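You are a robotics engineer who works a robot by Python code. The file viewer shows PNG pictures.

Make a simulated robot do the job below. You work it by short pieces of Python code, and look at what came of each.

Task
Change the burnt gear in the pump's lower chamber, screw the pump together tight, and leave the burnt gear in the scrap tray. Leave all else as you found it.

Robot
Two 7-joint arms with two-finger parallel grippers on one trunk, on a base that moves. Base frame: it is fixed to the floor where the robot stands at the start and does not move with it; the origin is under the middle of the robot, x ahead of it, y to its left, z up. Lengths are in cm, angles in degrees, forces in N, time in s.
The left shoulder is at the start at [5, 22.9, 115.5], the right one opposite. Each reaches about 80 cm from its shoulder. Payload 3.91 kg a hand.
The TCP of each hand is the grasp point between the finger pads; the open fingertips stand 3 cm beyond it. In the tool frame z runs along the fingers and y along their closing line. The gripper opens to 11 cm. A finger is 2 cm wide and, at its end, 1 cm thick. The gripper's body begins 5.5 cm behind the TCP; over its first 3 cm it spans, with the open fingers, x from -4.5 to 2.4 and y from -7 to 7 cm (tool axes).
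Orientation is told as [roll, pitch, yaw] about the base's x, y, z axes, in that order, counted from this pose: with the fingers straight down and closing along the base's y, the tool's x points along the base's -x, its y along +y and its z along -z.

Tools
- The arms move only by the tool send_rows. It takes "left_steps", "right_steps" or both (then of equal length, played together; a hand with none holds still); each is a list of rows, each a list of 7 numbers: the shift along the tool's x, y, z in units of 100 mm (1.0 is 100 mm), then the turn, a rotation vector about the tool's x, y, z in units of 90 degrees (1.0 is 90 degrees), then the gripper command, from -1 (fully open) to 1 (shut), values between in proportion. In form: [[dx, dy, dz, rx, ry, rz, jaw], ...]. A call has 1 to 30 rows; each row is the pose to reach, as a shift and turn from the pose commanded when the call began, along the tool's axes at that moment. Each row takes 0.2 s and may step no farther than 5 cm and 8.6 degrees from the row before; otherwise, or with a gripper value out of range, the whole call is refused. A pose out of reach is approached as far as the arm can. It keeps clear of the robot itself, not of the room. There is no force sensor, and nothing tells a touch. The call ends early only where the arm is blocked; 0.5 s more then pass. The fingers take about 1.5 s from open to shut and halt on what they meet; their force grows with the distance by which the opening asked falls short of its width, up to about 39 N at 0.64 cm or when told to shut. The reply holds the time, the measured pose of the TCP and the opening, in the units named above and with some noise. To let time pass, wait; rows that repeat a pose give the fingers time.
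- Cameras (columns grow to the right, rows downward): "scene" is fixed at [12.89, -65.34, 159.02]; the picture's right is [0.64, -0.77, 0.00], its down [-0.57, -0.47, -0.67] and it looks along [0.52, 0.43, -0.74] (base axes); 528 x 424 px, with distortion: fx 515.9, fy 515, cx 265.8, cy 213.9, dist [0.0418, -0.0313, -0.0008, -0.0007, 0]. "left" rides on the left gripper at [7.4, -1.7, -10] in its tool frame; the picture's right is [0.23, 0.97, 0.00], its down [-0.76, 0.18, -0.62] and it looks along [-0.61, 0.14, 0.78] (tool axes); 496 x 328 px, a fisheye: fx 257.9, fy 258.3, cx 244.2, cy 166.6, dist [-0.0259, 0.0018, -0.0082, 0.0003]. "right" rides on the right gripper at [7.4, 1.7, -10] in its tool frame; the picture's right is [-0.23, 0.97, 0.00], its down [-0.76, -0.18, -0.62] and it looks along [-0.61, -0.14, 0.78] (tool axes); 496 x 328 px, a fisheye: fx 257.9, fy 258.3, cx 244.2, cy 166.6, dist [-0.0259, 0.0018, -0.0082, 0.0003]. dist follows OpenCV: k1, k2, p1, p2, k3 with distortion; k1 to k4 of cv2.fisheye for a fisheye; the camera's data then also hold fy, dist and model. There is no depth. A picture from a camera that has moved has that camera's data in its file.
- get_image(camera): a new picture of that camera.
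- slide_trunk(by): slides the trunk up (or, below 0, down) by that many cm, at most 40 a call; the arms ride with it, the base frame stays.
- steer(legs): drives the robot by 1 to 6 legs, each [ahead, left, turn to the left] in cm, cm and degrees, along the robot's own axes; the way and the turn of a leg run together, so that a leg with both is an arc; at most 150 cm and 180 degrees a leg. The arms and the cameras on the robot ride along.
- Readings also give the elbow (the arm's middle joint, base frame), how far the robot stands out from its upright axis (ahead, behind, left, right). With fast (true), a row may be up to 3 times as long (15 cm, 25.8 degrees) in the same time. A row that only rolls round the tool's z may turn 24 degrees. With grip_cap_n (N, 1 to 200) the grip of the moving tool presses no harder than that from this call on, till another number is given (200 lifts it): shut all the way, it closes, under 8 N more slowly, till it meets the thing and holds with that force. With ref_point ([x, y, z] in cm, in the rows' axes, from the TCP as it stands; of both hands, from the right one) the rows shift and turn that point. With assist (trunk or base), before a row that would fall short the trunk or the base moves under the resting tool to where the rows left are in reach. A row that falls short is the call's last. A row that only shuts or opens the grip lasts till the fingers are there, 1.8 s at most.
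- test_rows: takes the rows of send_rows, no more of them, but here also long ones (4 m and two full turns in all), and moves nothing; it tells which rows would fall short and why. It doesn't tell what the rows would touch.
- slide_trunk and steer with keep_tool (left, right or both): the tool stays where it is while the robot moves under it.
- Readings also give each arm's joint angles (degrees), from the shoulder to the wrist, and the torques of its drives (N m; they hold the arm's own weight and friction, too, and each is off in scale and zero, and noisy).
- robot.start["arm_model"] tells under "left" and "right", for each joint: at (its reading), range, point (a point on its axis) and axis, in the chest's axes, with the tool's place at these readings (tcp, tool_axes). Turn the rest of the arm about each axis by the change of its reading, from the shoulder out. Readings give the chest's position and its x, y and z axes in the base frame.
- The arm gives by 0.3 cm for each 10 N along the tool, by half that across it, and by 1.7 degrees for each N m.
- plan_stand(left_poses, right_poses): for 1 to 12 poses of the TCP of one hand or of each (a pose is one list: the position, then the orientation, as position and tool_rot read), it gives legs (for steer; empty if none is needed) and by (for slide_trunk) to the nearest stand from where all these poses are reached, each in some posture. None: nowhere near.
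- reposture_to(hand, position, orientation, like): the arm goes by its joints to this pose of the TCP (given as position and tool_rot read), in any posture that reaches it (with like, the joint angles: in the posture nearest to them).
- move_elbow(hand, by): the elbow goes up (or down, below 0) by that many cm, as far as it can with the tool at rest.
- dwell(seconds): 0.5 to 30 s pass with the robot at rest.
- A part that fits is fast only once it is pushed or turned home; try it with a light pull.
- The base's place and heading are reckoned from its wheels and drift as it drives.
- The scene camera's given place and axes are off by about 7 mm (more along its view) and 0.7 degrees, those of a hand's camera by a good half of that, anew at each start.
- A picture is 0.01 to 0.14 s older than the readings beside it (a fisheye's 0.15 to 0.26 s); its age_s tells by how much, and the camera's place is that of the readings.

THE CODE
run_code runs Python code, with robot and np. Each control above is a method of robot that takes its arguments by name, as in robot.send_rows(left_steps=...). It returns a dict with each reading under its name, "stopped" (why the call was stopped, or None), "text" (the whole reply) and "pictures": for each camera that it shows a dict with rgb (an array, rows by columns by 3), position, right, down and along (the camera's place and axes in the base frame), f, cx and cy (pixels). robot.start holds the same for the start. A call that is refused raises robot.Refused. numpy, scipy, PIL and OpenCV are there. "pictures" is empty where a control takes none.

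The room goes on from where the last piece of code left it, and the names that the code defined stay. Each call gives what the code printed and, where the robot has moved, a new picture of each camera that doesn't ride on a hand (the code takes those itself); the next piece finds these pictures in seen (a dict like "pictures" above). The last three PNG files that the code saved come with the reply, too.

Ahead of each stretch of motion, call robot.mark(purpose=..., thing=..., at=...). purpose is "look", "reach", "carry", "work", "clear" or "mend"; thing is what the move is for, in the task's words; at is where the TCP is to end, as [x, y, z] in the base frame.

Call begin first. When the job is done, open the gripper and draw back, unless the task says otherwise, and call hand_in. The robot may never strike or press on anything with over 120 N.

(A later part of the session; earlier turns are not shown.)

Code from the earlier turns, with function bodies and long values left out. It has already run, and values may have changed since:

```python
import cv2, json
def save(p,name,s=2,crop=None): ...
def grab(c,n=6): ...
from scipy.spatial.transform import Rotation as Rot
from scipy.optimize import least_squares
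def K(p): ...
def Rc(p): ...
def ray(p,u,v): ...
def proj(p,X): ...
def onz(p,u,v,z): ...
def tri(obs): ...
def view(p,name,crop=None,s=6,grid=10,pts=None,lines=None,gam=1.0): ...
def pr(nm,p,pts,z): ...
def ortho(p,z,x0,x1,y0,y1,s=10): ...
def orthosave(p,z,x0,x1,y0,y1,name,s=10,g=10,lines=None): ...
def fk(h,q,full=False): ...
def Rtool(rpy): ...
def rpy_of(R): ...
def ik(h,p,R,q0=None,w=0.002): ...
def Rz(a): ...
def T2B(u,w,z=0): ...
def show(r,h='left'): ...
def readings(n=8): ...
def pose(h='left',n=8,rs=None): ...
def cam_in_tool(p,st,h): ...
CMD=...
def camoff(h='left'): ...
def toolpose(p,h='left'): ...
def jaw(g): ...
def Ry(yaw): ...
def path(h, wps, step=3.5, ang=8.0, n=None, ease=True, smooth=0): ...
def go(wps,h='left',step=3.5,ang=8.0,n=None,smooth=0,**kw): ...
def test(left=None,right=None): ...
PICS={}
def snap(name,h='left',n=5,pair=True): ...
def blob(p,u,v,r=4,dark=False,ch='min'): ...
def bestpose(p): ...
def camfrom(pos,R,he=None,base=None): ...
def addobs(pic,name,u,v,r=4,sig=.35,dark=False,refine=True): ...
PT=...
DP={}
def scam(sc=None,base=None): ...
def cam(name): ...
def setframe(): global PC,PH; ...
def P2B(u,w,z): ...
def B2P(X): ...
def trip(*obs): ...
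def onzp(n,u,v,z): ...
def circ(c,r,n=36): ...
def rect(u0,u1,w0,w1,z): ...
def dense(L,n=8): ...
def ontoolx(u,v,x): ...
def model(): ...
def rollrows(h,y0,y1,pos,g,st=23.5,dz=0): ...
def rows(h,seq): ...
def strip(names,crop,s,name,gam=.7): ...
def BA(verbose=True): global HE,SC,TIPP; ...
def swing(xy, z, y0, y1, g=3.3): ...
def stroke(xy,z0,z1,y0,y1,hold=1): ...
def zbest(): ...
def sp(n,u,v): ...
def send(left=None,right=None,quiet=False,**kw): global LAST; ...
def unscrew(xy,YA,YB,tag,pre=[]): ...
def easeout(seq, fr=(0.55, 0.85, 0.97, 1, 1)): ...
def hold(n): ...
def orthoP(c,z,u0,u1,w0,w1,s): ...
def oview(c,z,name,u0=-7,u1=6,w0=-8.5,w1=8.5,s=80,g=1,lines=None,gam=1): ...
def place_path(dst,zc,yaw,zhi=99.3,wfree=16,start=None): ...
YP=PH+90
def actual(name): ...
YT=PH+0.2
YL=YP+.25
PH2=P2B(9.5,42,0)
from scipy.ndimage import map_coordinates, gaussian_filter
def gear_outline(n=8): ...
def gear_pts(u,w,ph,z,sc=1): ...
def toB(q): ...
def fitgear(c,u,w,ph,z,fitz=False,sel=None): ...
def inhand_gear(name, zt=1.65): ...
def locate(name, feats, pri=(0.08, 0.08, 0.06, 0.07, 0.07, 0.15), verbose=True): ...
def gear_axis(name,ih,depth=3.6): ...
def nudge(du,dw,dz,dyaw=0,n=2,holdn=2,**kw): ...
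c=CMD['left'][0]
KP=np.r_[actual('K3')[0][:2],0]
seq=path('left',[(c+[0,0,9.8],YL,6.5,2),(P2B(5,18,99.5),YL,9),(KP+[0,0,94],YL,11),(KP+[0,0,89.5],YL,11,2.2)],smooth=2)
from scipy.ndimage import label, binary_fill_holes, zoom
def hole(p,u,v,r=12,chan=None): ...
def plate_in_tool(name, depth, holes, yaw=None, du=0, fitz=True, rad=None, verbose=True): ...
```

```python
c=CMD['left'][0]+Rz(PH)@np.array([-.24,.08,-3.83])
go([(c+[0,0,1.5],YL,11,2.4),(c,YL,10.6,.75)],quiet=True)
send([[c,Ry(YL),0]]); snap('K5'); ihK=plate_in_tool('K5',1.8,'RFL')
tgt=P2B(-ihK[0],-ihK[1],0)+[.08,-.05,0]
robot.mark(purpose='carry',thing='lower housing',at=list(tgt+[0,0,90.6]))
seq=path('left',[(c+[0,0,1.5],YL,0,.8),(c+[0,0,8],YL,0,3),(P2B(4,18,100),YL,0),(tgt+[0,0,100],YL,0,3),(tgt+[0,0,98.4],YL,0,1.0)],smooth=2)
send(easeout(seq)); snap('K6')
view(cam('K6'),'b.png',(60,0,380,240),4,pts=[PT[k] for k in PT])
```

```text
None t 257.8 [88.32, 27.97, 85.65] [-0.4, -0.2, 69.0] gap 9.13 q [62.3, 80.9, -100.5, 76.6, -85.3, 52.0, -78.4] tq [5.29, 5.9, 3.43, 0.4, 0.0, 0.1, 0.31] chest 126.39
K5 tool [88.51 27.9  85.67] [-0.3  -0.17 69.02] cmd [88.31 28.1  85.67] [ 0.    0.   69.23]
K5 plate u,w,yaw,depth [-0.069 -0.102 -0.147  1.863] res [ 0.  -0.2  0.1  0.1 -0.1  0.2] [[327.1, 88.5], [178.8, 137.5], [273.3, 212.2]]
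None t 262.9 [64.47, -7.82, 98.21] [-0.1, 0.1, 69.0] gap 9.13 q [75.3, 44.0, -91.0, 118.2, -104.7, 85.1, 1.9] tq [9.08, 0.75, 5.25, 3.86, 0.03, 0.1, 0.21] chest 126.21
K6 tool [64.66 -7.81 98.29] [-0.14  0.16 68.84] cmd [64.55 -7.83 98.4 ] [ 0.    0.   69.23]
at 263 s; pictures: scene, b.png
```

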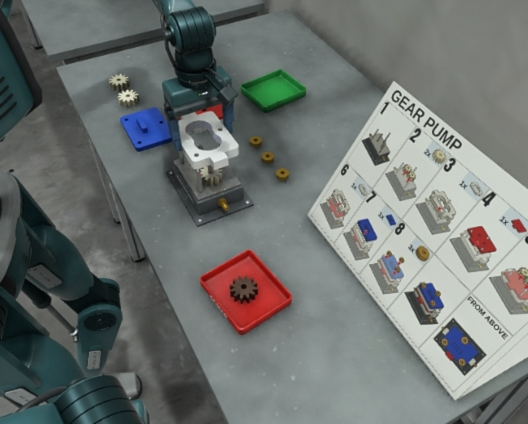

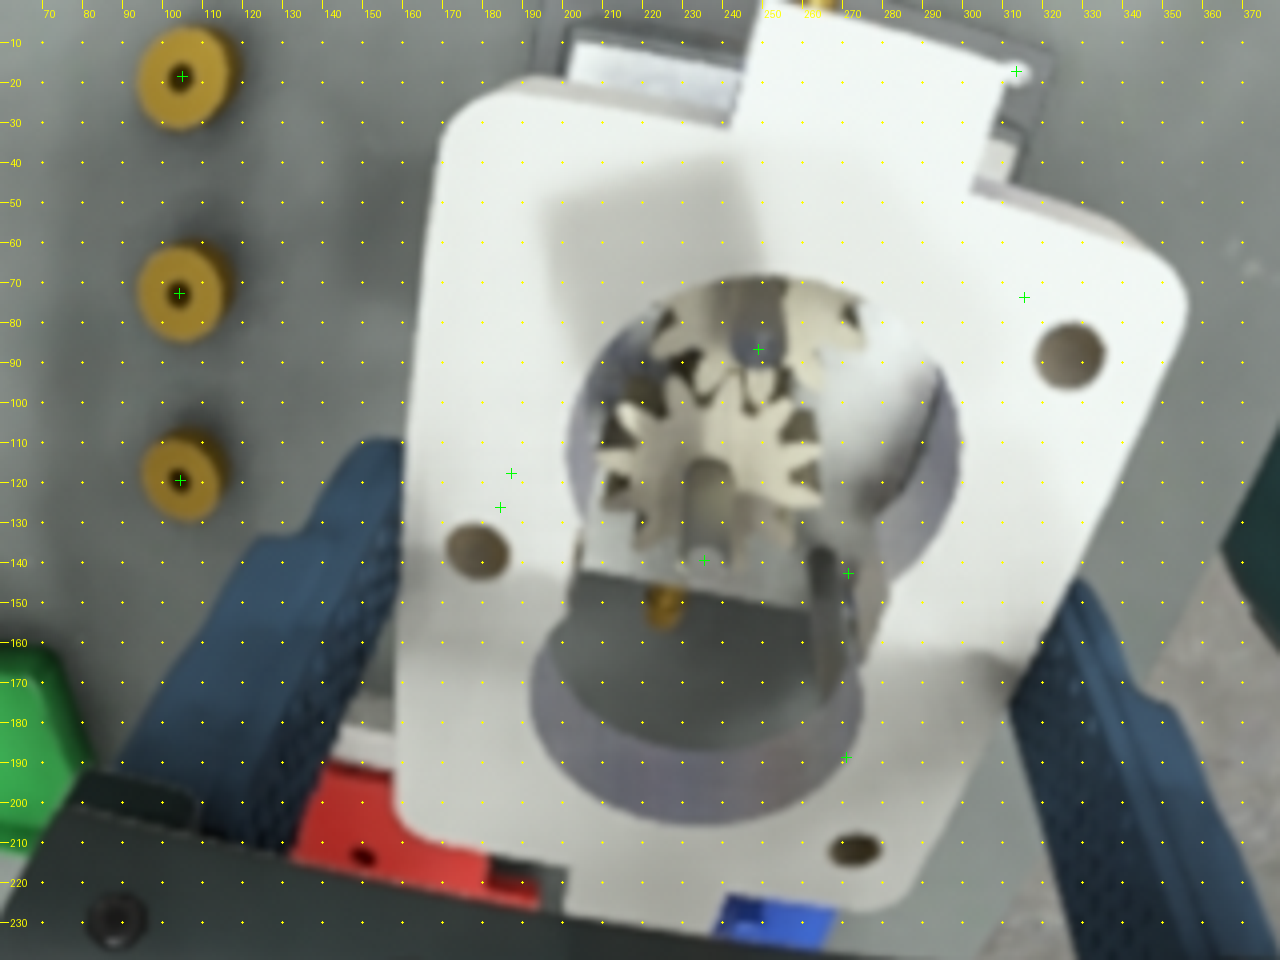

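```python
def locate(name,feats,pri=(.08,.08,.06,.07,.07,.15),verbose=True):
    p=PICS[name]; a,R=bestpose(p); DP.pop(name,None); c=cam(name); X=[];U=[]
    for k,r in feats.items():
        uv=r if isinstance(r,tuple) else blob(p,*proj(c,PT[k])[0],abs(r),dark=r<0,ch='mean' if r<0 else 'min')
        X.append(PT[k]); U.append(uv)
    def f(d):
        c=camfrom(a+d[:3],Rot.from_rotvec(np.radians(d[3:])).as_matrix()@R); return np.r_[((proj(c,X)-U)/.3).ravel(),d/pri]
    s=least_squares(f,np.zeros(6)); DP[name]=s.x; pa,Ra=actual(name)
    if verbose: print(name,'res',(s.fun[:-6]*.3).round(1),'d',s.x.round(2),'P-frame',B2P(pa).round(3),'rpy',(rpy_of(Rz(-PH)@Ra)).round(2),'off',(pa-p['cmd'][0]).round(2))
    return pa,Ra
def plate_err(name,ih,yaw=None,thick=2.0):
    yaw=YP if yaw is None else yaw
    pa,Ra=actual(name); out={}
    for k in 'RFL':
        h=np.r_[B2P(PT[k])[:2],0]; q=Rz(ih[2])@h+[ih[0],ih[1],-ih[3]-thick]
        out[k]=B2P(pa+Ra@Ry(yaw).T@Rz(PH)@q)-h
    e=np.array(list(out.values())); H=np.array([B2P(PT[k])[:2] for k in 'RFL']); Hc=H-H.mean(0); ec=e[:,:2]-e[:,:2].mean(0)
    rot=np.degrees((Hc[:,0]*ec[:,1]-Hc[:,1]*ec[:,0]).sum()/(Hc**2).sum())
    print({k:v.round(2).tolist() for k,v in out.items()},'mean',e.mean(0).round(3),'yaw err',round(rot,2)); return e.mean(0),rot
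NF=dict(nR=-5,nF=-5,nL=-4.5)
locate('K6',dict(NF,A=4.5)); ihK=plate_in_tool('K6',1.83,'RFL'); plate_err('K6',ihK)
locate('K2',dict(NF)); plate_err('K2',plate_in_tool('K2',1.8,'RFL'))
locate('K1',dict(s1=6,R=10,B=(250.7,154.3))); plate_err('K1',plate_in_tool('K2',1.8,'RFL'))
```

```text
K6 res [ 0.1  0.2 -0.2  0.1 -0.3  0.2  0.4 -0.5] d [-0.1  -0.11 -0.03  0.01 -0.07  0.26] P-frame [ 0.049 -0.063 98.184] rpy [-0.14  0.08 90.24] off [-0.16 -0.1  -0.22]
K6 plate u,w,yaw,depth [-0.075 -0.096 -0.086  1.862] res [-0.1 -0.1  0.1 -0.1 -0.   0.3] [[327.2, 88.5], [178.9, 137.8], [273.3, 212.1]]
{'R': [-0.0, -0.17, 94.32], 'F': [-0.02, -0.15, 94.33], 'L': [-0.03, -0.17, 94.31]} mean [-0.016 -0.167 94.319] yaw err 0.15
K2 res [ 0.1  0.5  0.1 -0.2  0.1 -0.6] d [-0.15 -0.04 -0.14 -0.01  0.09 -0.07] P-frame [-0.246 -0.031 98.352] rpy [ 0.28  0.2  89.87] off [-0.22  0.1  -0.15]
K2 plate u,w,yaw,depth [-0.069 -0.072  0.201  1.804] res [-0.1  0.1 -0.  -0.2  0.2  0.2] [[327.0, 88.8], [178.7, 139.1], [273.4, 212.9]]
{'R': [-0.33, -0.12, 94.58], 'F': [-0.33, -0.11, 94.53], 'L': [-0.34, -0.12, 94.55]} mean [-0.334 -0.117 94.554] yaw err 0.07
K1 res [-0.   0.1  0.1 -0.  -0.1 -0. ] d [-0.06 -0.01  0.03  0.01 -0.   -0.05] P-frame [ 0.03   0.065 90.613] rpy [ 0.21  0.06 89.85] off [0.07 0.09 0.11]
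K2 plate u,w,yaw,depth [-0.069 -0.072  0.201  1.804] res [-0.1  0.1 -0.  -0.2  0.2  0.2] [[327.0, 88.8], [178.7, 139.1], [273.4, 212.9]]
{'R': [-0.05, -0.01, 86.83], 'F': [-0.05, -0.01, 86.8], 'L': [-0.06, -0.01, 86.82]} mean [-0.053 -0.011 86.813] yaw err 0.05
at 263 s; pictures: none, as the robot has not moved
```

```python
robot.mark(purpose='work',thing='lower housing',at=list(tgt+[0,0,90.6]))
p,R,g=CMD['left']; q=p+Rz(PH)@np.array([0,.13,-.15])
send(path('left',[(q,R,0,.15),(q+[0,0,-.9],R,0,.25)])); snap('K7'); print(zbest()-CMD['left'][0][2])
view(cam('K7'),'b.png',(60,0,380,240),4,pts=[PT[k] for k in PT])
```

```text
None t 264.3 [64.47, -7.59, 97.33] [-0.1, 0.2, 69.0] gap 9.13 q [74.3, 44.2, -91.5, 118.1, -106.0, 84.2, 1.8] tq [8.41, 1.46, 4.25, 3.85, 0.09, 0.45, 0.23] chest 126.21
K7 tool [64.52 -7.6  97.31] [-0.09  0.08 69.03] cmd [64.6  -7.71 97.35] [ 0.    0.   69.23]
-0.028302202677224386
at 264 s; pictures: scene, b.png
```

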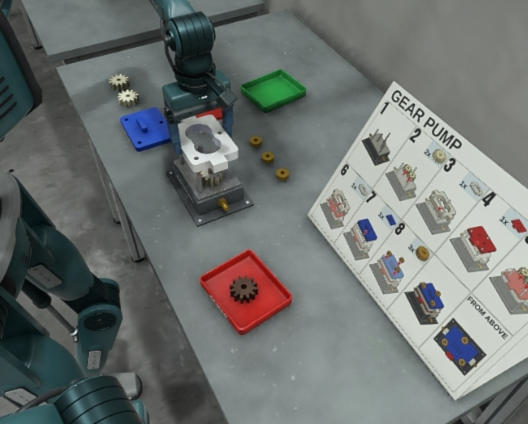

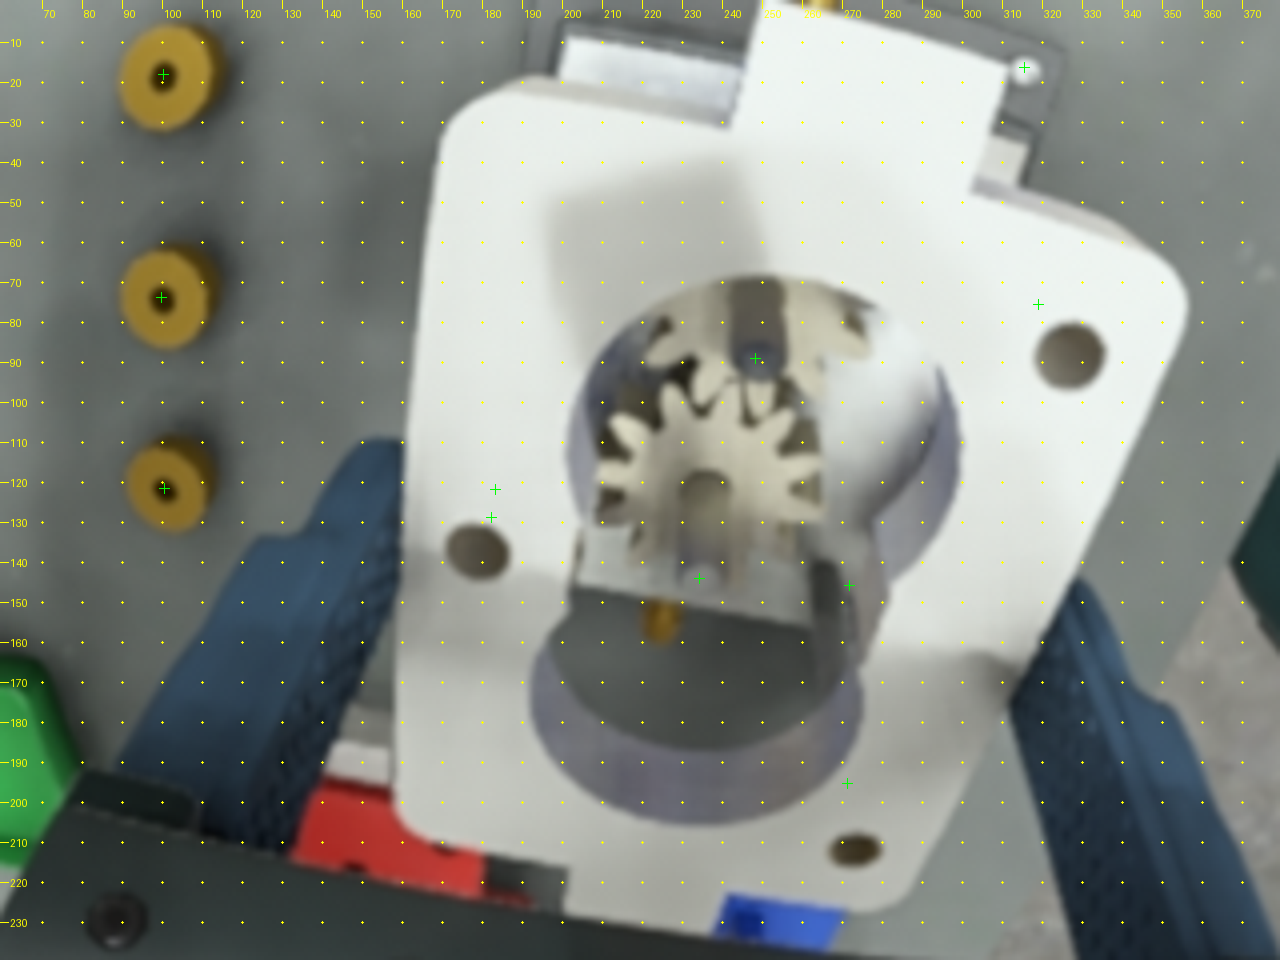

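```python
p,R,g=CMD['left']; xy0=p[:2]+[-.03,-.06]
def zz(z): return np.r_[xy0,z]
send(path('left',[(zz(93.1),R,0,.8),(zz(92.1),R,0,.25)])); e=zbest()-CMD['left'][0][2]; print(e)
if e<.25:
    send(path('left',[(zz(90.8),R,0,.5),(zz(90.3),R,0,.25)])+[[zz(90.3),R,0]]); print(zbest()-CMD['left'][0][2])
snap('K8'); locate('K8',dict(s1=6,R=10))
view(cam('K8'),'b.png',(100,0,380,240),4,pts=[PT[k] for k in PT])
```

```text
None t 266.5 [64.63, -7.78, 91.91] [-0.2, 0.0, 69.0] gap 9.13 q [68.8, 42.5, -94.8, 113.4, -112.5, 79.1, 0.8] tq [7.88, 0.41, 4.24, 4.69, 0.01, 0.14, 0.21] chest 126.21
-0.20053079615396996
None t 267.8 [64.51, -7.68, 90.28] [-0.2, 0.2, 69.1] gap 9.13 q [67.1, 42.0, -95.6, 111.9, -114.3, 77.4, 0.6] tq [7.2, 0.51, 3.09, 4.55, 0.08, 0.27, 0.22] chest 126.22
-0.01793604684432637
K8 tool [64.55 -7.8  90.36] [-0.26  0.16 69.07] cmd [64.57 -7.77 90.3 ] [ 0.    0.   69.23]
K8 res [-0.1  0.   0.1 -0. ] d [-0.06 -0.02  0.01  0.   -0.01  0.  ] P-frame [ 0.022  0.143 90.315] rpy [-0.22  0.16 90.14] off [-0.12  0.04  0.02]
at 268 s; pictures: scene, b.png
```

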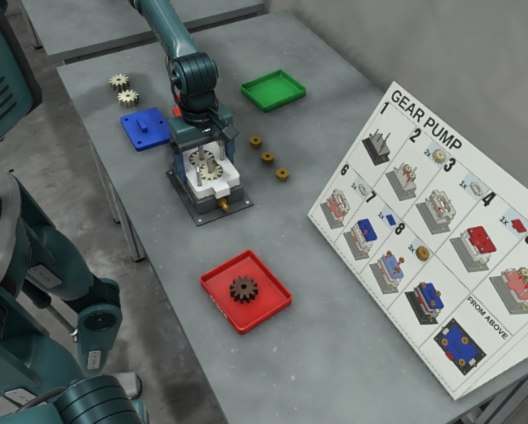

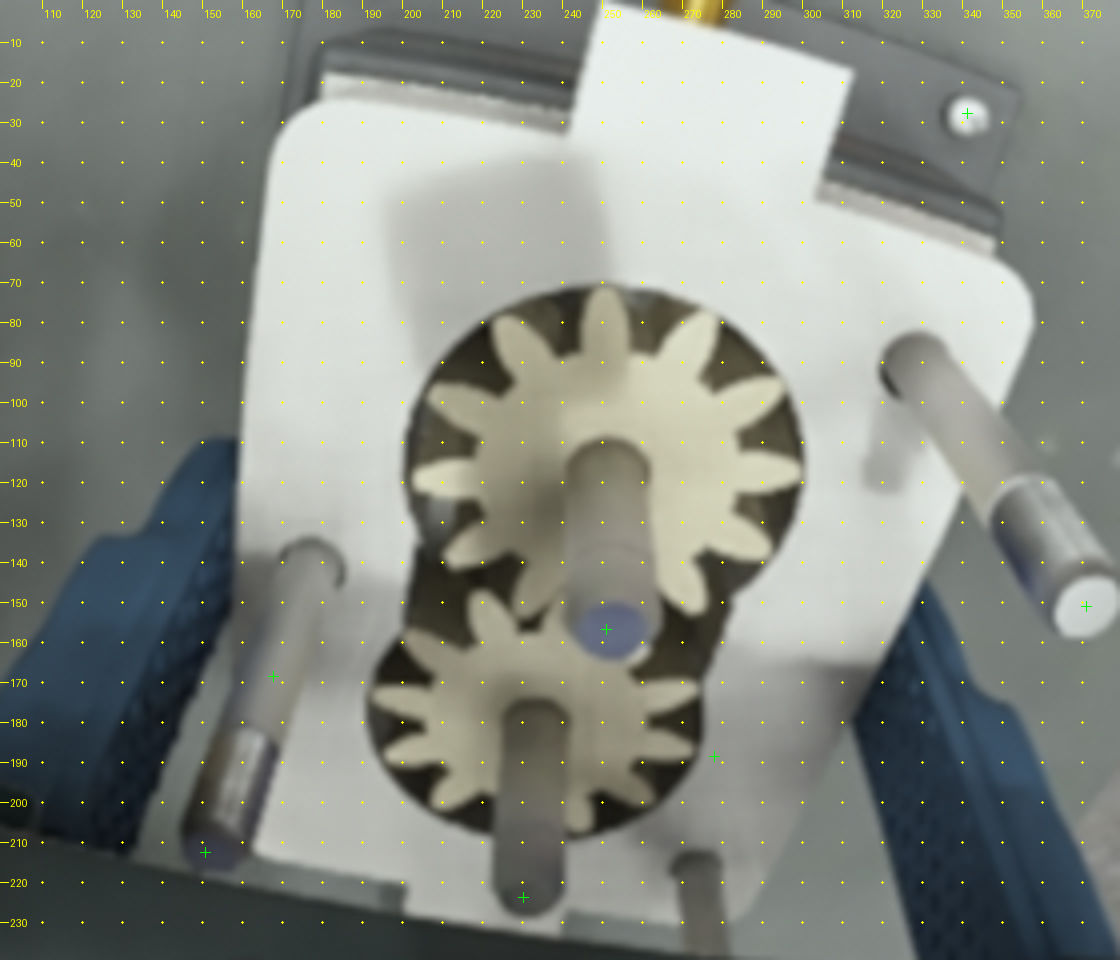

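```python
RP=np.r_[actual('P5')[0][:2],0]; print(RP)
robot.mark(purpose='reach',thing='red plate',at=list(RP+[0,0,86.35]))
c=CMD['left'][0]
send([[c,Ry(YL),10.8]],quiet=True)
seq=path('left',[(c+[0,0,2.5],YL,10.8,1.5),(c+[0,0,9],YL-4,10.5,3),(P2B(1,12,99),YL-45,7.5),(RP+[-.1,0,94],YT,5),(RP+[-.1,0,90.5],YT,5,2)],smooth=2)
send(easeout(seq)); snap('P6'); PICS['S9']=grab('scene')
strip(['S6','S9'],(160,125,260,230),7,'a.png',gam=1); view(cam('P6'),'b.png',(100,60,400,260),4)
```

```text
[75.76966381 13.4440384   0.        ]
None t 272.7 [75.78, 13.39, 90.49] [0.0, -0.3, -21.0] gap 5.06 q [71.1, 80.7, -103.0, 114.5, -107.6, 62.7, -124.6] tq [5.06, 3.29, 3.78, 3.81, 0.04, 0.21, 0.2] chest 126.42
P6 tool [75.91 13.31 90.5 ] [ -0.01  -0.32 -21.2 ] cmd [75.67 13.44 90.5 ] [  0.     0.   -20.82]
at 273 s; pictures: scene, a.png, b.png
```

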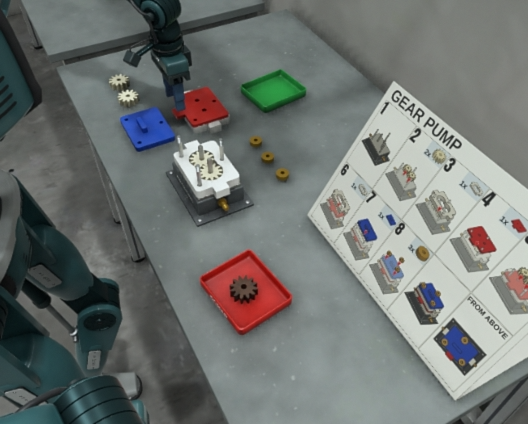

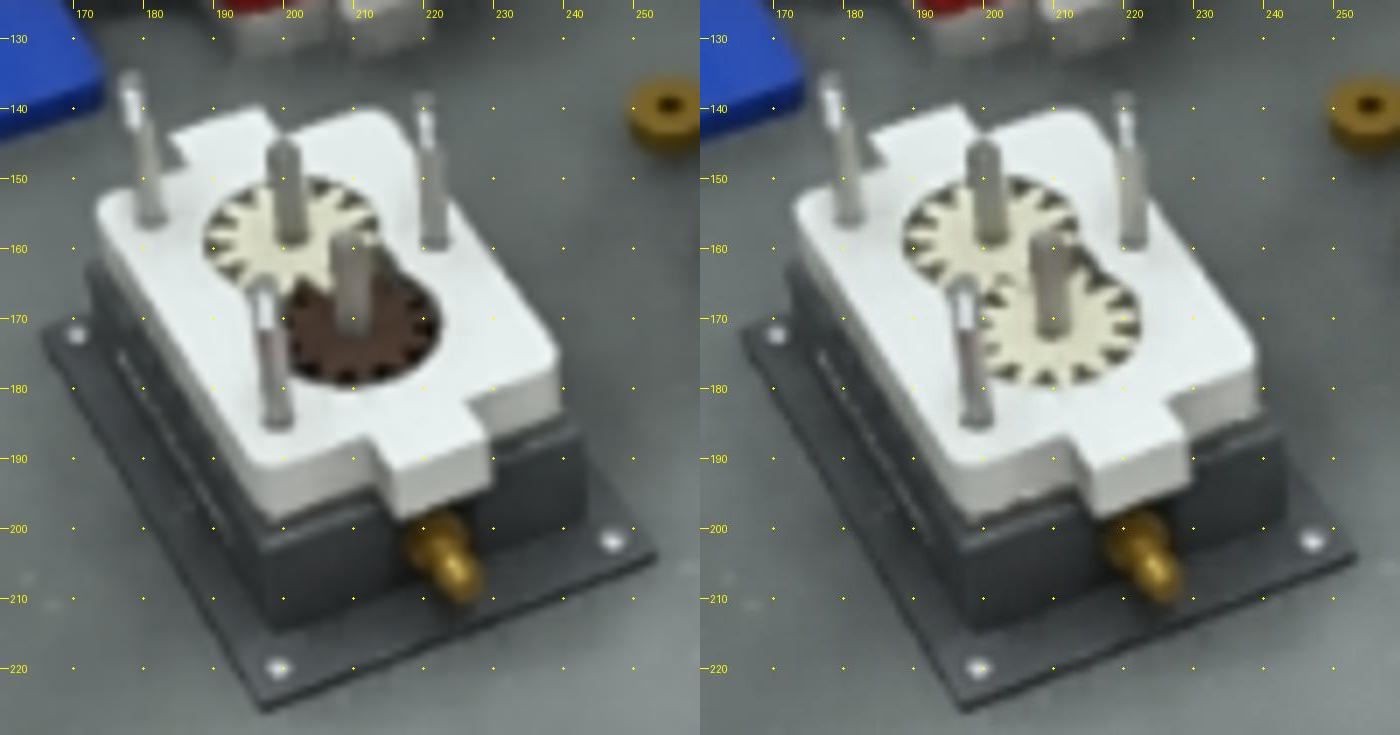

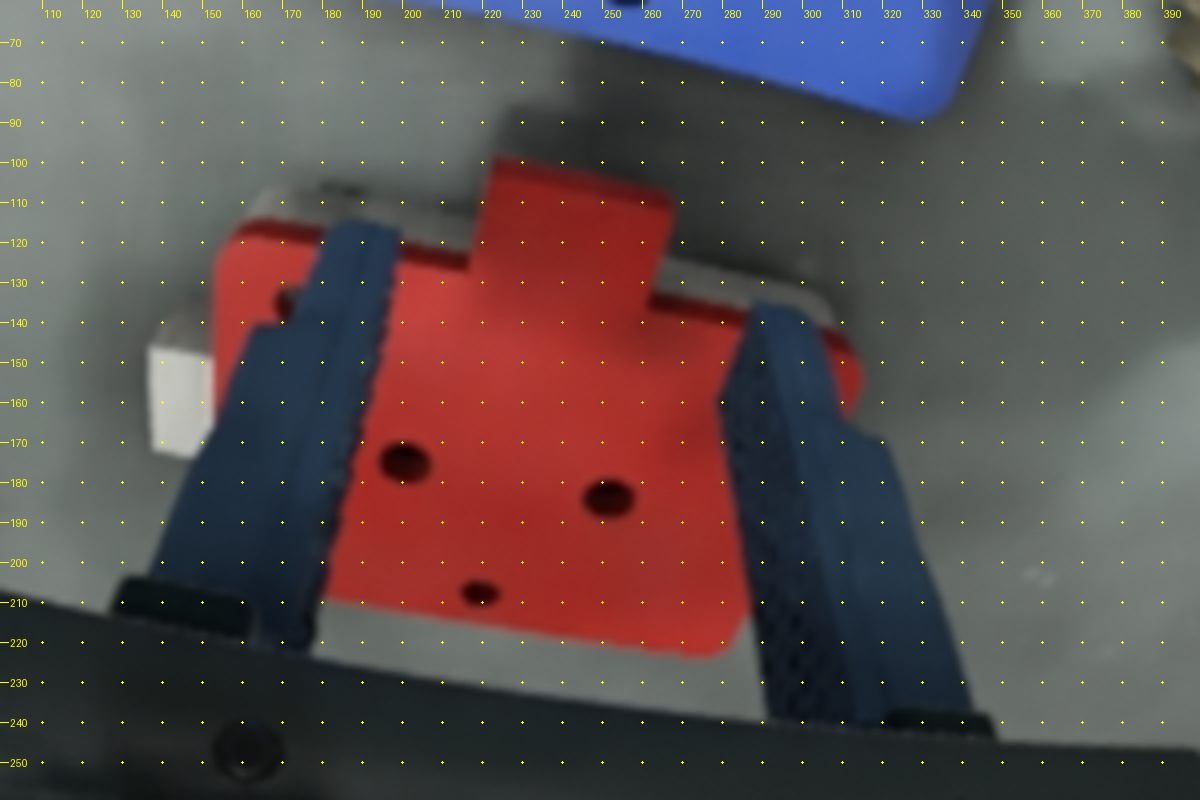

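```python
ref=plate_in_tool('P3',1.87,'RA',yaw=PH,du=5.9); plate_in_tool('P5',1.87,'AB',yaw=PH,du=5.9)
x=plate_in_tool('P6',6.0,'ABF',yaw=PH,du=5.9,rad=9)
```

```text
P3 plate u,w,yaw,depth [ 5.931 -0.049  0.061  1.791] res [ 0.1  0.  -0.1 -0.1] [[158.1, 172.5], [251.8, 223.8]]
P5 plate u,w,yaw,depth [ 5.408 -0.243 -0.16   1.42 ] res [-0.7 -0.3  0.7  0.1] [[251.7, 223.3], [189.2, 213.2]]
P6 plate u,w,yaw,depth [ 5.836  0.011 -0.013  5.92 ] res [-0.1 -0.1  0.2  0.2 -0.1 -0.1] [[251.7, 184.3], [200.7, 175.2], [219.5, 207.9]]
at 273 s; pictures: none, as the robot has not moved
```

```python
c=CMD['left'][0]+Rz(PH)@np.array([-.12,.06,-4.12])
go([(c+[0,0,1.5],YT,4.8,1.8),(c,YT,4.2,.6)],quiet=True)
send([[c,Ry(YT),0]]); snap('P7'); ihP=plate_in_tool('P7',1.8,'RA',yaw=PH,du=5.9)
tgt=P2B(-ihP[0],-ihP[1],0)+[.05,-.05,0]
robot.mark(purpose='carry',thing='red plate',at=list(tgt+[0,0,91.3]))
seq=path('left',[(c+[0,0,1.5],YT,0,.8),(c+[0,0,9],YT,0,3),(P2B(-1,17,98.5),YT,0,3),(tgt+[0,0,98.5],YT,0,3),(tgt+[0,0,97.0],YT,0,1.0)],smooth=2)
send(easeout(seq)); snap('P8')
view(cam('P8'),'b.png',(100,40,400,260),4,pts=[PT[k] for k in PT])
ihP=plate_in_tool('P8',1.8,'RA',yaw=PH,du=5.9); locate('P8',dict(s1=4.5,s2=4.5)); plate_err('P8',ihP,yaw=PH,thick=.6)
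locate('P1',dict(s1=5.5,s2=5.5)); plate_err('P1',ref,yaw=PH,thick=.6)
```

```text
None t 274.7 [75.64, 13.41, 86.25] [0.1, -0.1, -21.1] gap 3.13 q [66.4, 76.8, -104.9, 109.7, -110.5, 56.9, -123.3] tq [4.87, 3.33, 3.19, 3.91, 0.1, 0.16, 0.16] chest 126.42
P7 tool [75.63 13.38 86.2 ] [  0.02  -0.03 -21.12] cmd [75.58 13.54 86.38] [  0.     0.   -20.82]
P7 plate u,w,yaw,depth [ 6.039 -0.015  0.443  1.736] res [ 0.   0.  -0.1 -0.1] [[158.1, 174.9], [252.0, 225.2]]
None t 278.6 [58.61, -5.81, 96.81] [0.0, 0.0, -21.1] gap 3.12 q [74.6, 42.3, -96.8, 127.7, -109.5, 83.7, -76.0] tq [7.31, -0.09, 3.86, 4.11, -0.04, 0.22, 0.29] chest 126.47
P8 tool [58.77 -5.79 96.92] [  0.09   0.11 -21.13] cmd [58.79 -5.72 97.  ] [  0.     0.   -20.82]
P8 plate u,w,yaw,depth [ 6.059 -0.021  0.349  1.761] res [ 0.  0. -0. -0.] [[158.2, 174.7], [251.8, 225.1]]
P8 res [-0.1 -0.   0.2  0.2] d [ 0.07  0.05  0.05  0.02 -0.02 -0.03] P-frame [-6.034 -0.035 96.881] rpy [ 0.09  0.06 -0.12] off [-0.06  0.   -0.12]
{'R': [0.04, -0.08, 94.51], 'F': [0.02, -0.05, 94.51], 'L': [0.0, -0.08, 94.53]} mean [ 0.022 -0.069 94.515] yaw err 0.23
P1 res [ 0.2 -0.  -0.2 -0. ] d [-0.01  0.02 -0.07  0.    0.   -0.03] P-frame [-5.906  0.06  91.283] rpy [ 0.23 -0.17 -0.28] off [-0.11  0.21 -0.02]
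{'R': [0.01, 0.0, 88.88], 'F': [0.03, -0.02, 88.92], 'L': [0.05, 0.0, 88.92]} mean [ 0.032 -0.005 88.906] yaw err -0.22
at 279 s; pictures: scene, b.png
```

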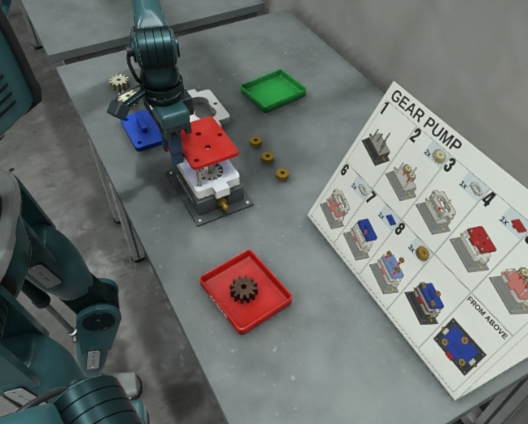

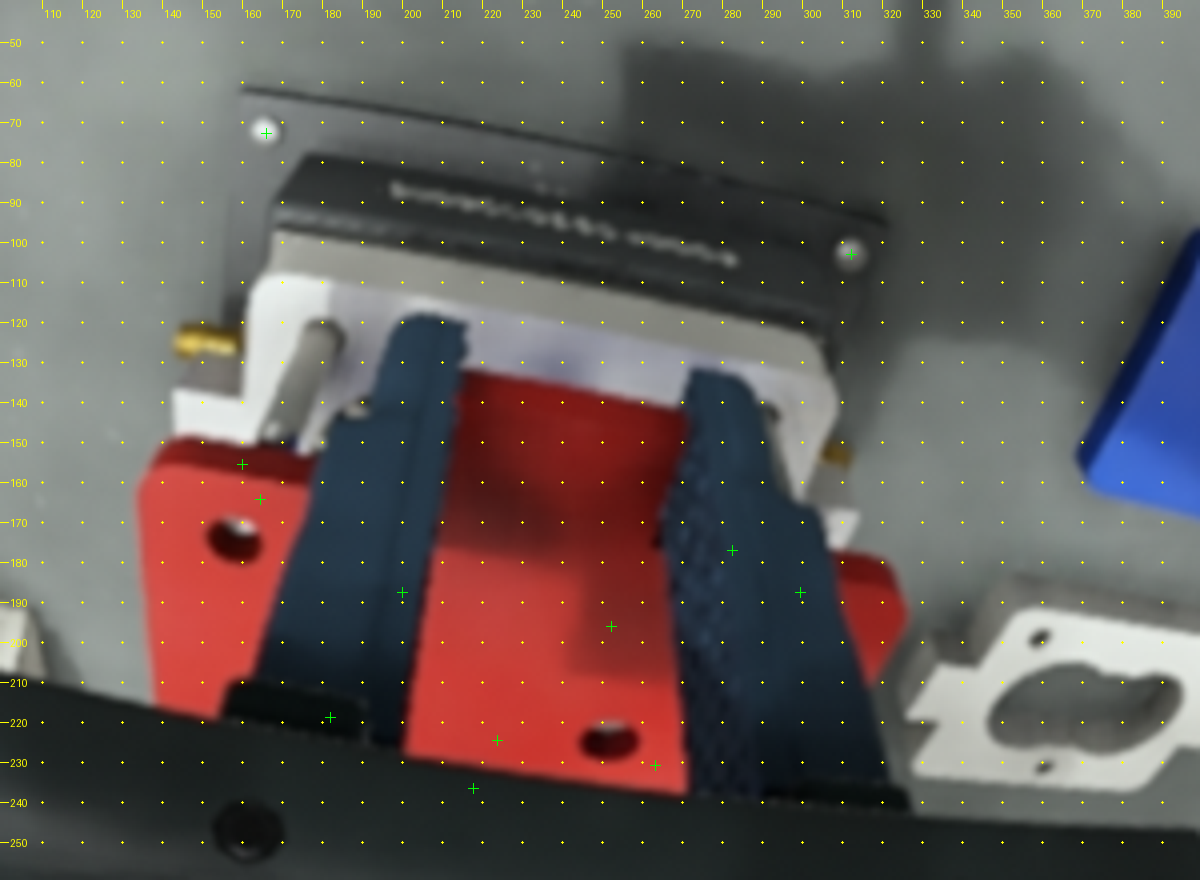

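```python
robot.mark(purpose='work',thing='red plate',at=list(tgt+[0,0,91.3]))
p,R,g=CMD['left']; q=p+Rz(PH)@np.array([-.02,.06,-.2])
send(path('left',[(q,R,0,.2),(q+[0,0,-1.0],R,0,.25)])); snap('P9'); print(zbest()-CMD['left'][0][2])
locate('P9',dict(s1=4.5,s2=4.5)); plate_err('P9',ihP,yaw=PH,thick=.6)
view(cam('P9'),'b.png',(100,60,400,260),4)
```

```text
None t 280.3 [58.67, -5.64, 95.63] [0.1, 0.1, -21.1] gap 3.12 q [73.3, 42.3, -97.8, 126.7, -111.4, 82.6, -76.4] tq [7.66, -0.15, 4.42, 4.46, 0.1, 0.17, 0.24] chest 126.47
P9 tool [58.75 -5.79 95.56] [  0.07   0.12 -21.17] cmd [58.79 -5.66 95.8 ] [  0.     0.   -20.82]
-0.18568920205920847
P9 res [-0.  -0.   0.1  0. ] d [-0.02  0.03  0.01  0.01  0.    0.  ] P-frame [-6.085  0.038 95.614] rpy [ 0.12  0.09 -0.08] off [-0.09  0.03 -0.19]
{'R': [-0.01, -0.0, 93.24], 'F': [-0.03, 0.03, 93.24], 'L': [-0.05, -0.0, 93.26]} mean [-0.031  0.009 93.245] yaw err 0.27
at 280 s; pictures: scene, b.png
```

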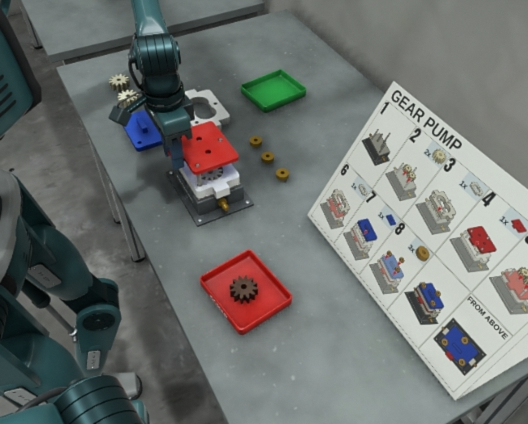

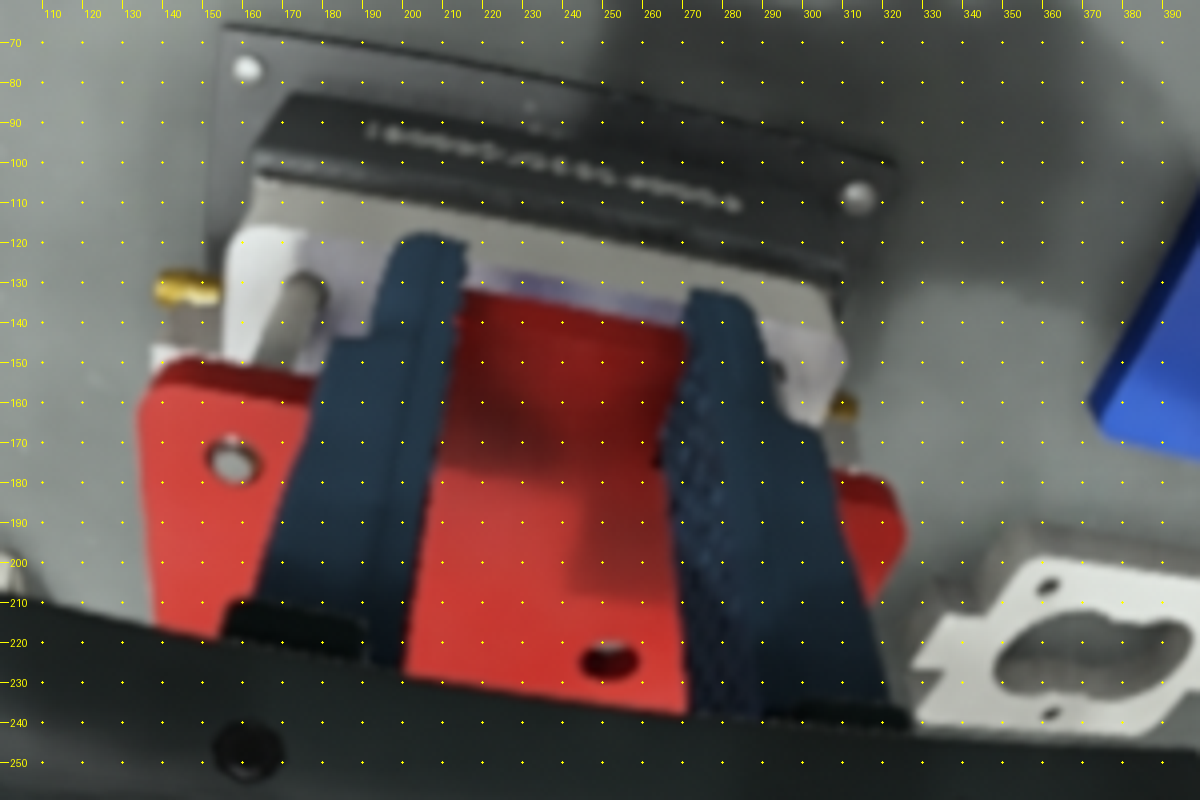

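```python
p,R,g=CMD['left']; xy0=p[:2]
send(path('left',[(zz(95),R,0,.4),(zz(94),R,0,.25)])); snap('P10'); print(zbest()-CMD['left'][0][2])
view(cam('P10'),'a.png',(100,60,400,260),4)
d=np.abs(PICS['P10']['rgb'][150:230,130:150].astype(float)-PICS['P9']['rgb'][150:230,130:150]).mean(); print(d)
```

```text
None t 281.7 [58.7, -5.61, 93.88] [0.0, -0.1, -21.3] gap 3.12 q [71.3, 42.0, -99.2, 125.4, -114.3, 81.0, -76.8] tq [6.56, 0.21, 2.6, 5.09, 0.5, 0.06, 0.21] chest 126.47
P10 tool [58.7  -5.52 93.91] [  0.1   -0.08 -21.31] cmd [58.79 -5.66 94.  ] [  0.     0.   -20.82]
-0.1486432278969403
10.681666666666667
at 282 s; pictures: scene, a.png
```

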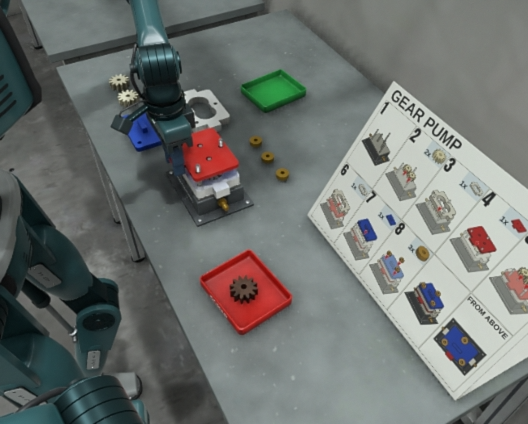

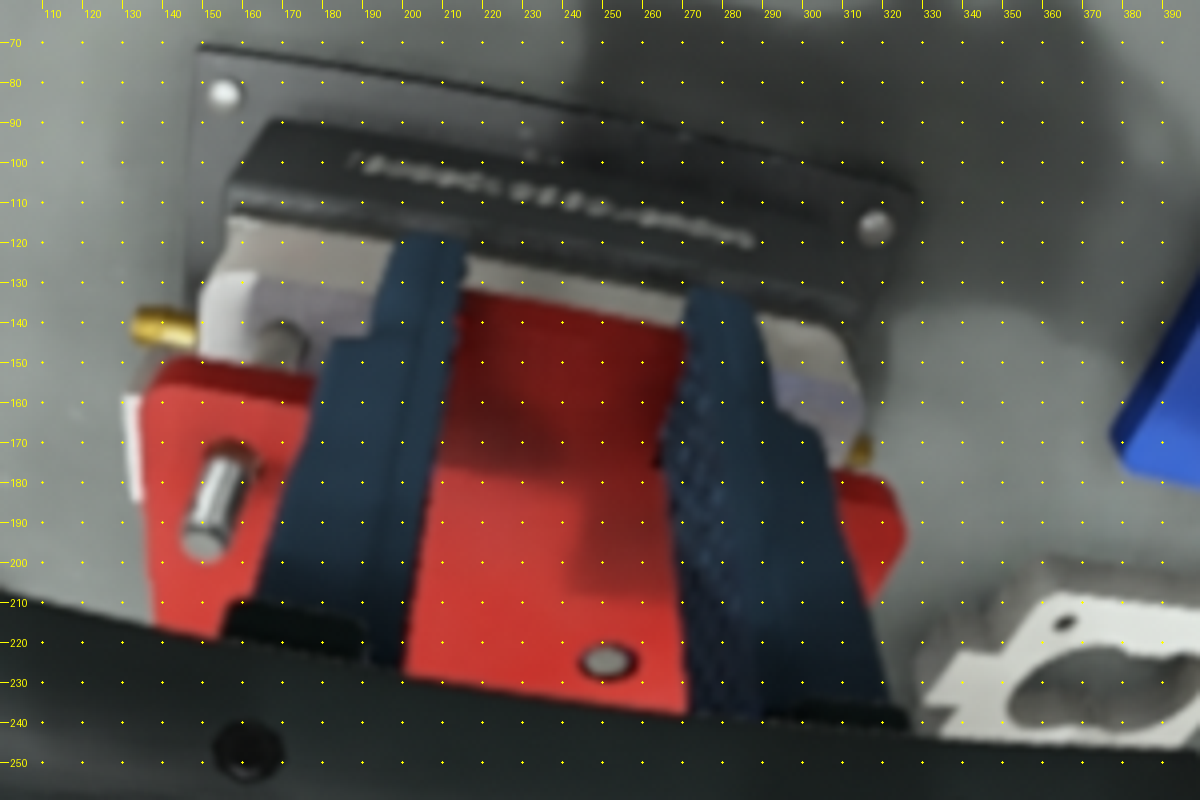

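```python
xy0=xy0+[0.02,-.06]
send(path('left',[(zz(91.9),R,0,.55),(zz(91.25),R,0,.22)])+[[zz(91.25),R,0]]); snap('P11'); print(zbest()-CMD['left'][0][2])
locate('P11',dict(s1=5.5,s2=5.5)); view(cam('P11'),'a.png',(100,60,400,260),4)
```

```text
None t 283.4 [58.74, -5.65, 91.26] [0.2, -0.1, -21.3] gap 3.12 q [68.6, 41.0, -100.9, 122.5, -117.6, 78.6, -77.3] tq [6.71, -0.08, 2.97, 4.89, 0.22, -0.16, 0.2] chest 126.48
P11 tool [58.78 -5.59 91.3 ] [  0.06  -0.09 -21.22] cmd [58.81 -5.72 91.25] [  0.     0.   -20.82]
0.007622640438441408
P11 res [-0.  -0.1 -0.1  0. ] d [-0.04 -0.06 -0.01 -0.01  0.   -0.05] P-frame [-6.053 -0.026 91.255] rpy [ 0.12 -0.09 -0.26] off [-0.1   0.01  0.01]
at 283 s; pictures: scene, a.png
```

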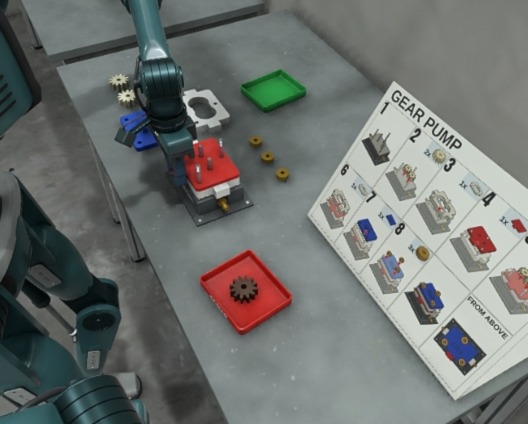

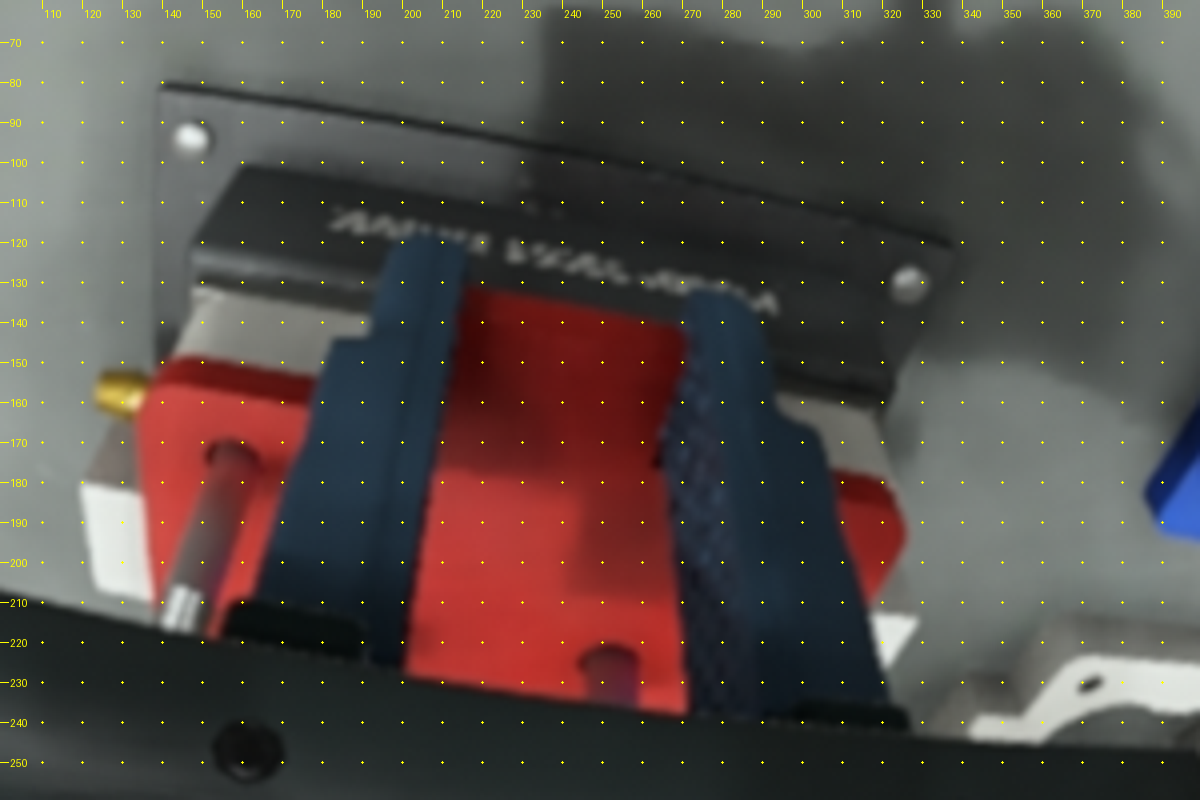

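```python
AP=np.r_[actual('G7')[0][:2],0]; BP=np.r_[actual('G3')[0][:2],0]; print(AP,BP); YA_=YP+15.3
robot.mark(purpose='reach',thing='left upper gear',at=list(AP+[0,0,85.5]))
c=CMD['left'][0]
send([[c,Ry(YT),4.6]],quiet=True)
seq=path('left',[(c+[0,0,2.5],YT,4.8,1.5),(c+[0,0,7.5],YT+3,5,3),(P2B(-5.5,17,98),YT+45,6),(AP+[-.2,.1,93],YA_,6.2),(AP+[-.2,.1,89.5],YA_,6.2,2)],smooth=2)
send(easeout(seq)); snap('A0')
def gear_rel(name,depth,rng=0):
    c=dict(camfrom(PC+[0,0,100],Ry(YP)),rgb=PICS[name]['rgb'])
    best=max((fitgear(c,du,dw,15,100-depth) for du in (-.2,0,.2) for dw in (-.2,0,.2)),key=lambda a:a[1]); print(name,best); return best[0]
x=gear_rel('A0',actual('A0')[0][2]-83.88)
view(cam('A0'),'a.png',(150,40,340,230),4)
```

```text
[75.89610142 35.07629575  0.        ] [73.10397134 28.03904894  0.        ]
None t 288.7 [75.71, 35.11, 89.32] [-0.4, 0.0, 83.8] gap 6.11 q [66.4, 107.4, -109.3, 105.7, -95.3, 47.6, -59.0] tq [0.95, 5.04, 3.08, 1.64, 0.02, 0.16, 0.23] chest 126.13
A0 tool [75.86 35.07 89.33] [-0.29 -0.04 83.77] cmd [75.7  35.18 89.5 ] [ 0.    0.   84.28]
A0 (array([ 0.026, -0.223, 14.632]), np.float64(0.894))
at 289 s; pictures: scene, a.png
```

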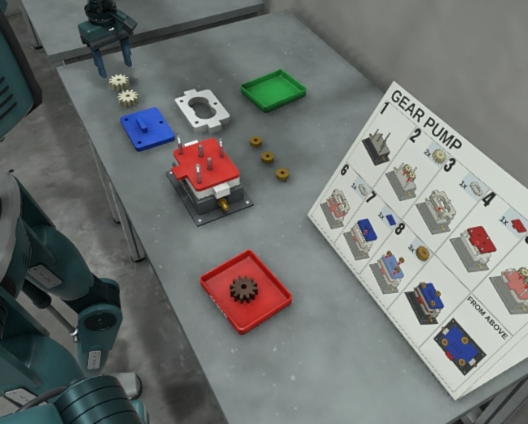

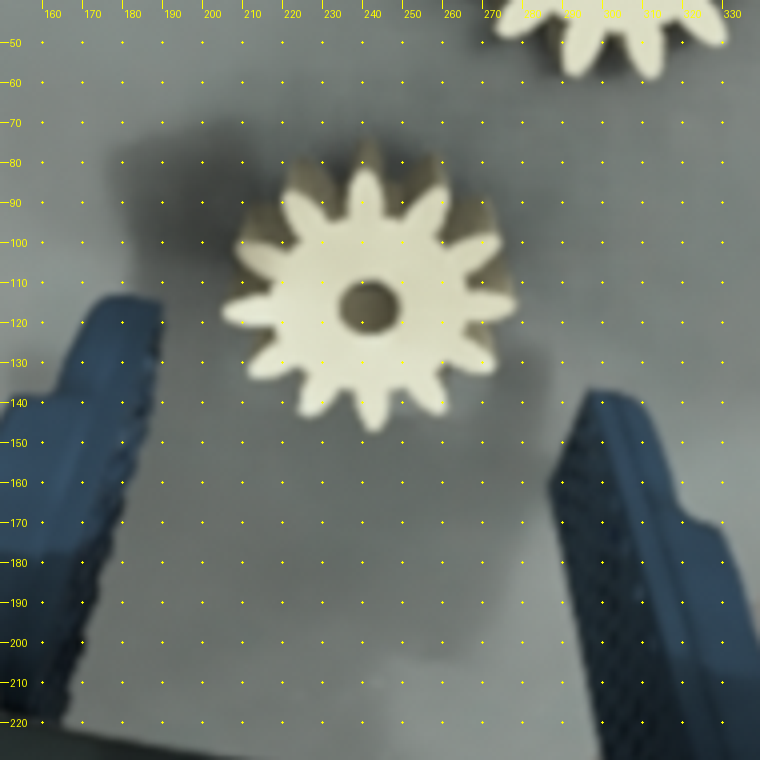

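```python
def fetch_gear(x,hover,yaw,tag,shaft,thing):
    c=CMD['left'][0]+Rz(yaw-90)@np.array([x[0],x[1]*.8,0])+[0,0,85.5-actual(hover)[0][2]]
    go([(c+[0,0,1.5],yaw,6.2,2.4),(c,yaw,5.8,.75)],quiet=True)
    send([[c,Ry(yaw),0]]); snap(tag+'1'); ih=inhand_gear(tag+'1',1.63)
    tgt=shaft-Rz(yaw-90)@np.array([ih[0],ih[1],0])+[.08,-.03,0]
    robot.mark(purpose='carry',thing=thing,at=list(tgt+[0,0,93.05]))
    seq=path('left',[(c+[0,0,1.5],yaw,0,.8),(c+[0,0,7],yaw,0,3),(P2B(-2,15,99.8),yaw,0),(tgt+[0,0,99.6],yaw,0,3),(tgt+[0,0,96.25],yaw,0,1.3)],smooth=2)
    send(easeout(seq)); snap(tag+'2'); return inhand_gear(tag+'2',1.63)
TA=P2B(0.06,2.16,0)
ih=fetch_gear(x,'A0',YA_,'A',TA,'left upper gear')
view(cam('A2'),'a.png',(120,0,400,240),4,pts=[PT[k] for k in PT])
```

```text
None t 290.7 [75.83, 35.08, 85.63] [-0.4, 0.1, 83.8] gap 4.66 q [64.0, 101.7, -113.9, 101.2, -95.7, 40.3, -57.1] tq [1.22, 5.49, 2.85, 1.53, 0.1, 0.09, 0.27] chest 126.13
A1 tool [75.85 34.87 85.58] [-0.33 -0.06 83.8 ] cmd [75.7  35.   85.69] [ 0.    0.   84.28]
A1 u,w,ph,depth [ 0.011 -0.086 14.666  1.694] 0.841 | fixed depth [ 0.02  -0.128 14.665] 0.84
None t 295.7 [65.22, -5.68, 96.17] [-0.1, 0.2, 83.8] gap 4.66 q [74.3, 47.8, -94.3, 119.3, -107.3, 81.3, 15.0] tq [7.76, 1.05, 3.86, 3.77, -0.06, 0.09, 0.25] chest 126.39
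A2 tool [65.25 -5.75 96.18] [-0.04  0.23 83.77] cmd [65.27 -5.76 96.25] [ 0.    0.   84.28]
A2 u,w,ph,depth [ 0.013 -0.08  14.748  1.703] 0.758 | fixed depth [ 0.024 -0.126 14.763] 0.756
at 296 s; pictures: scene, a.png
```

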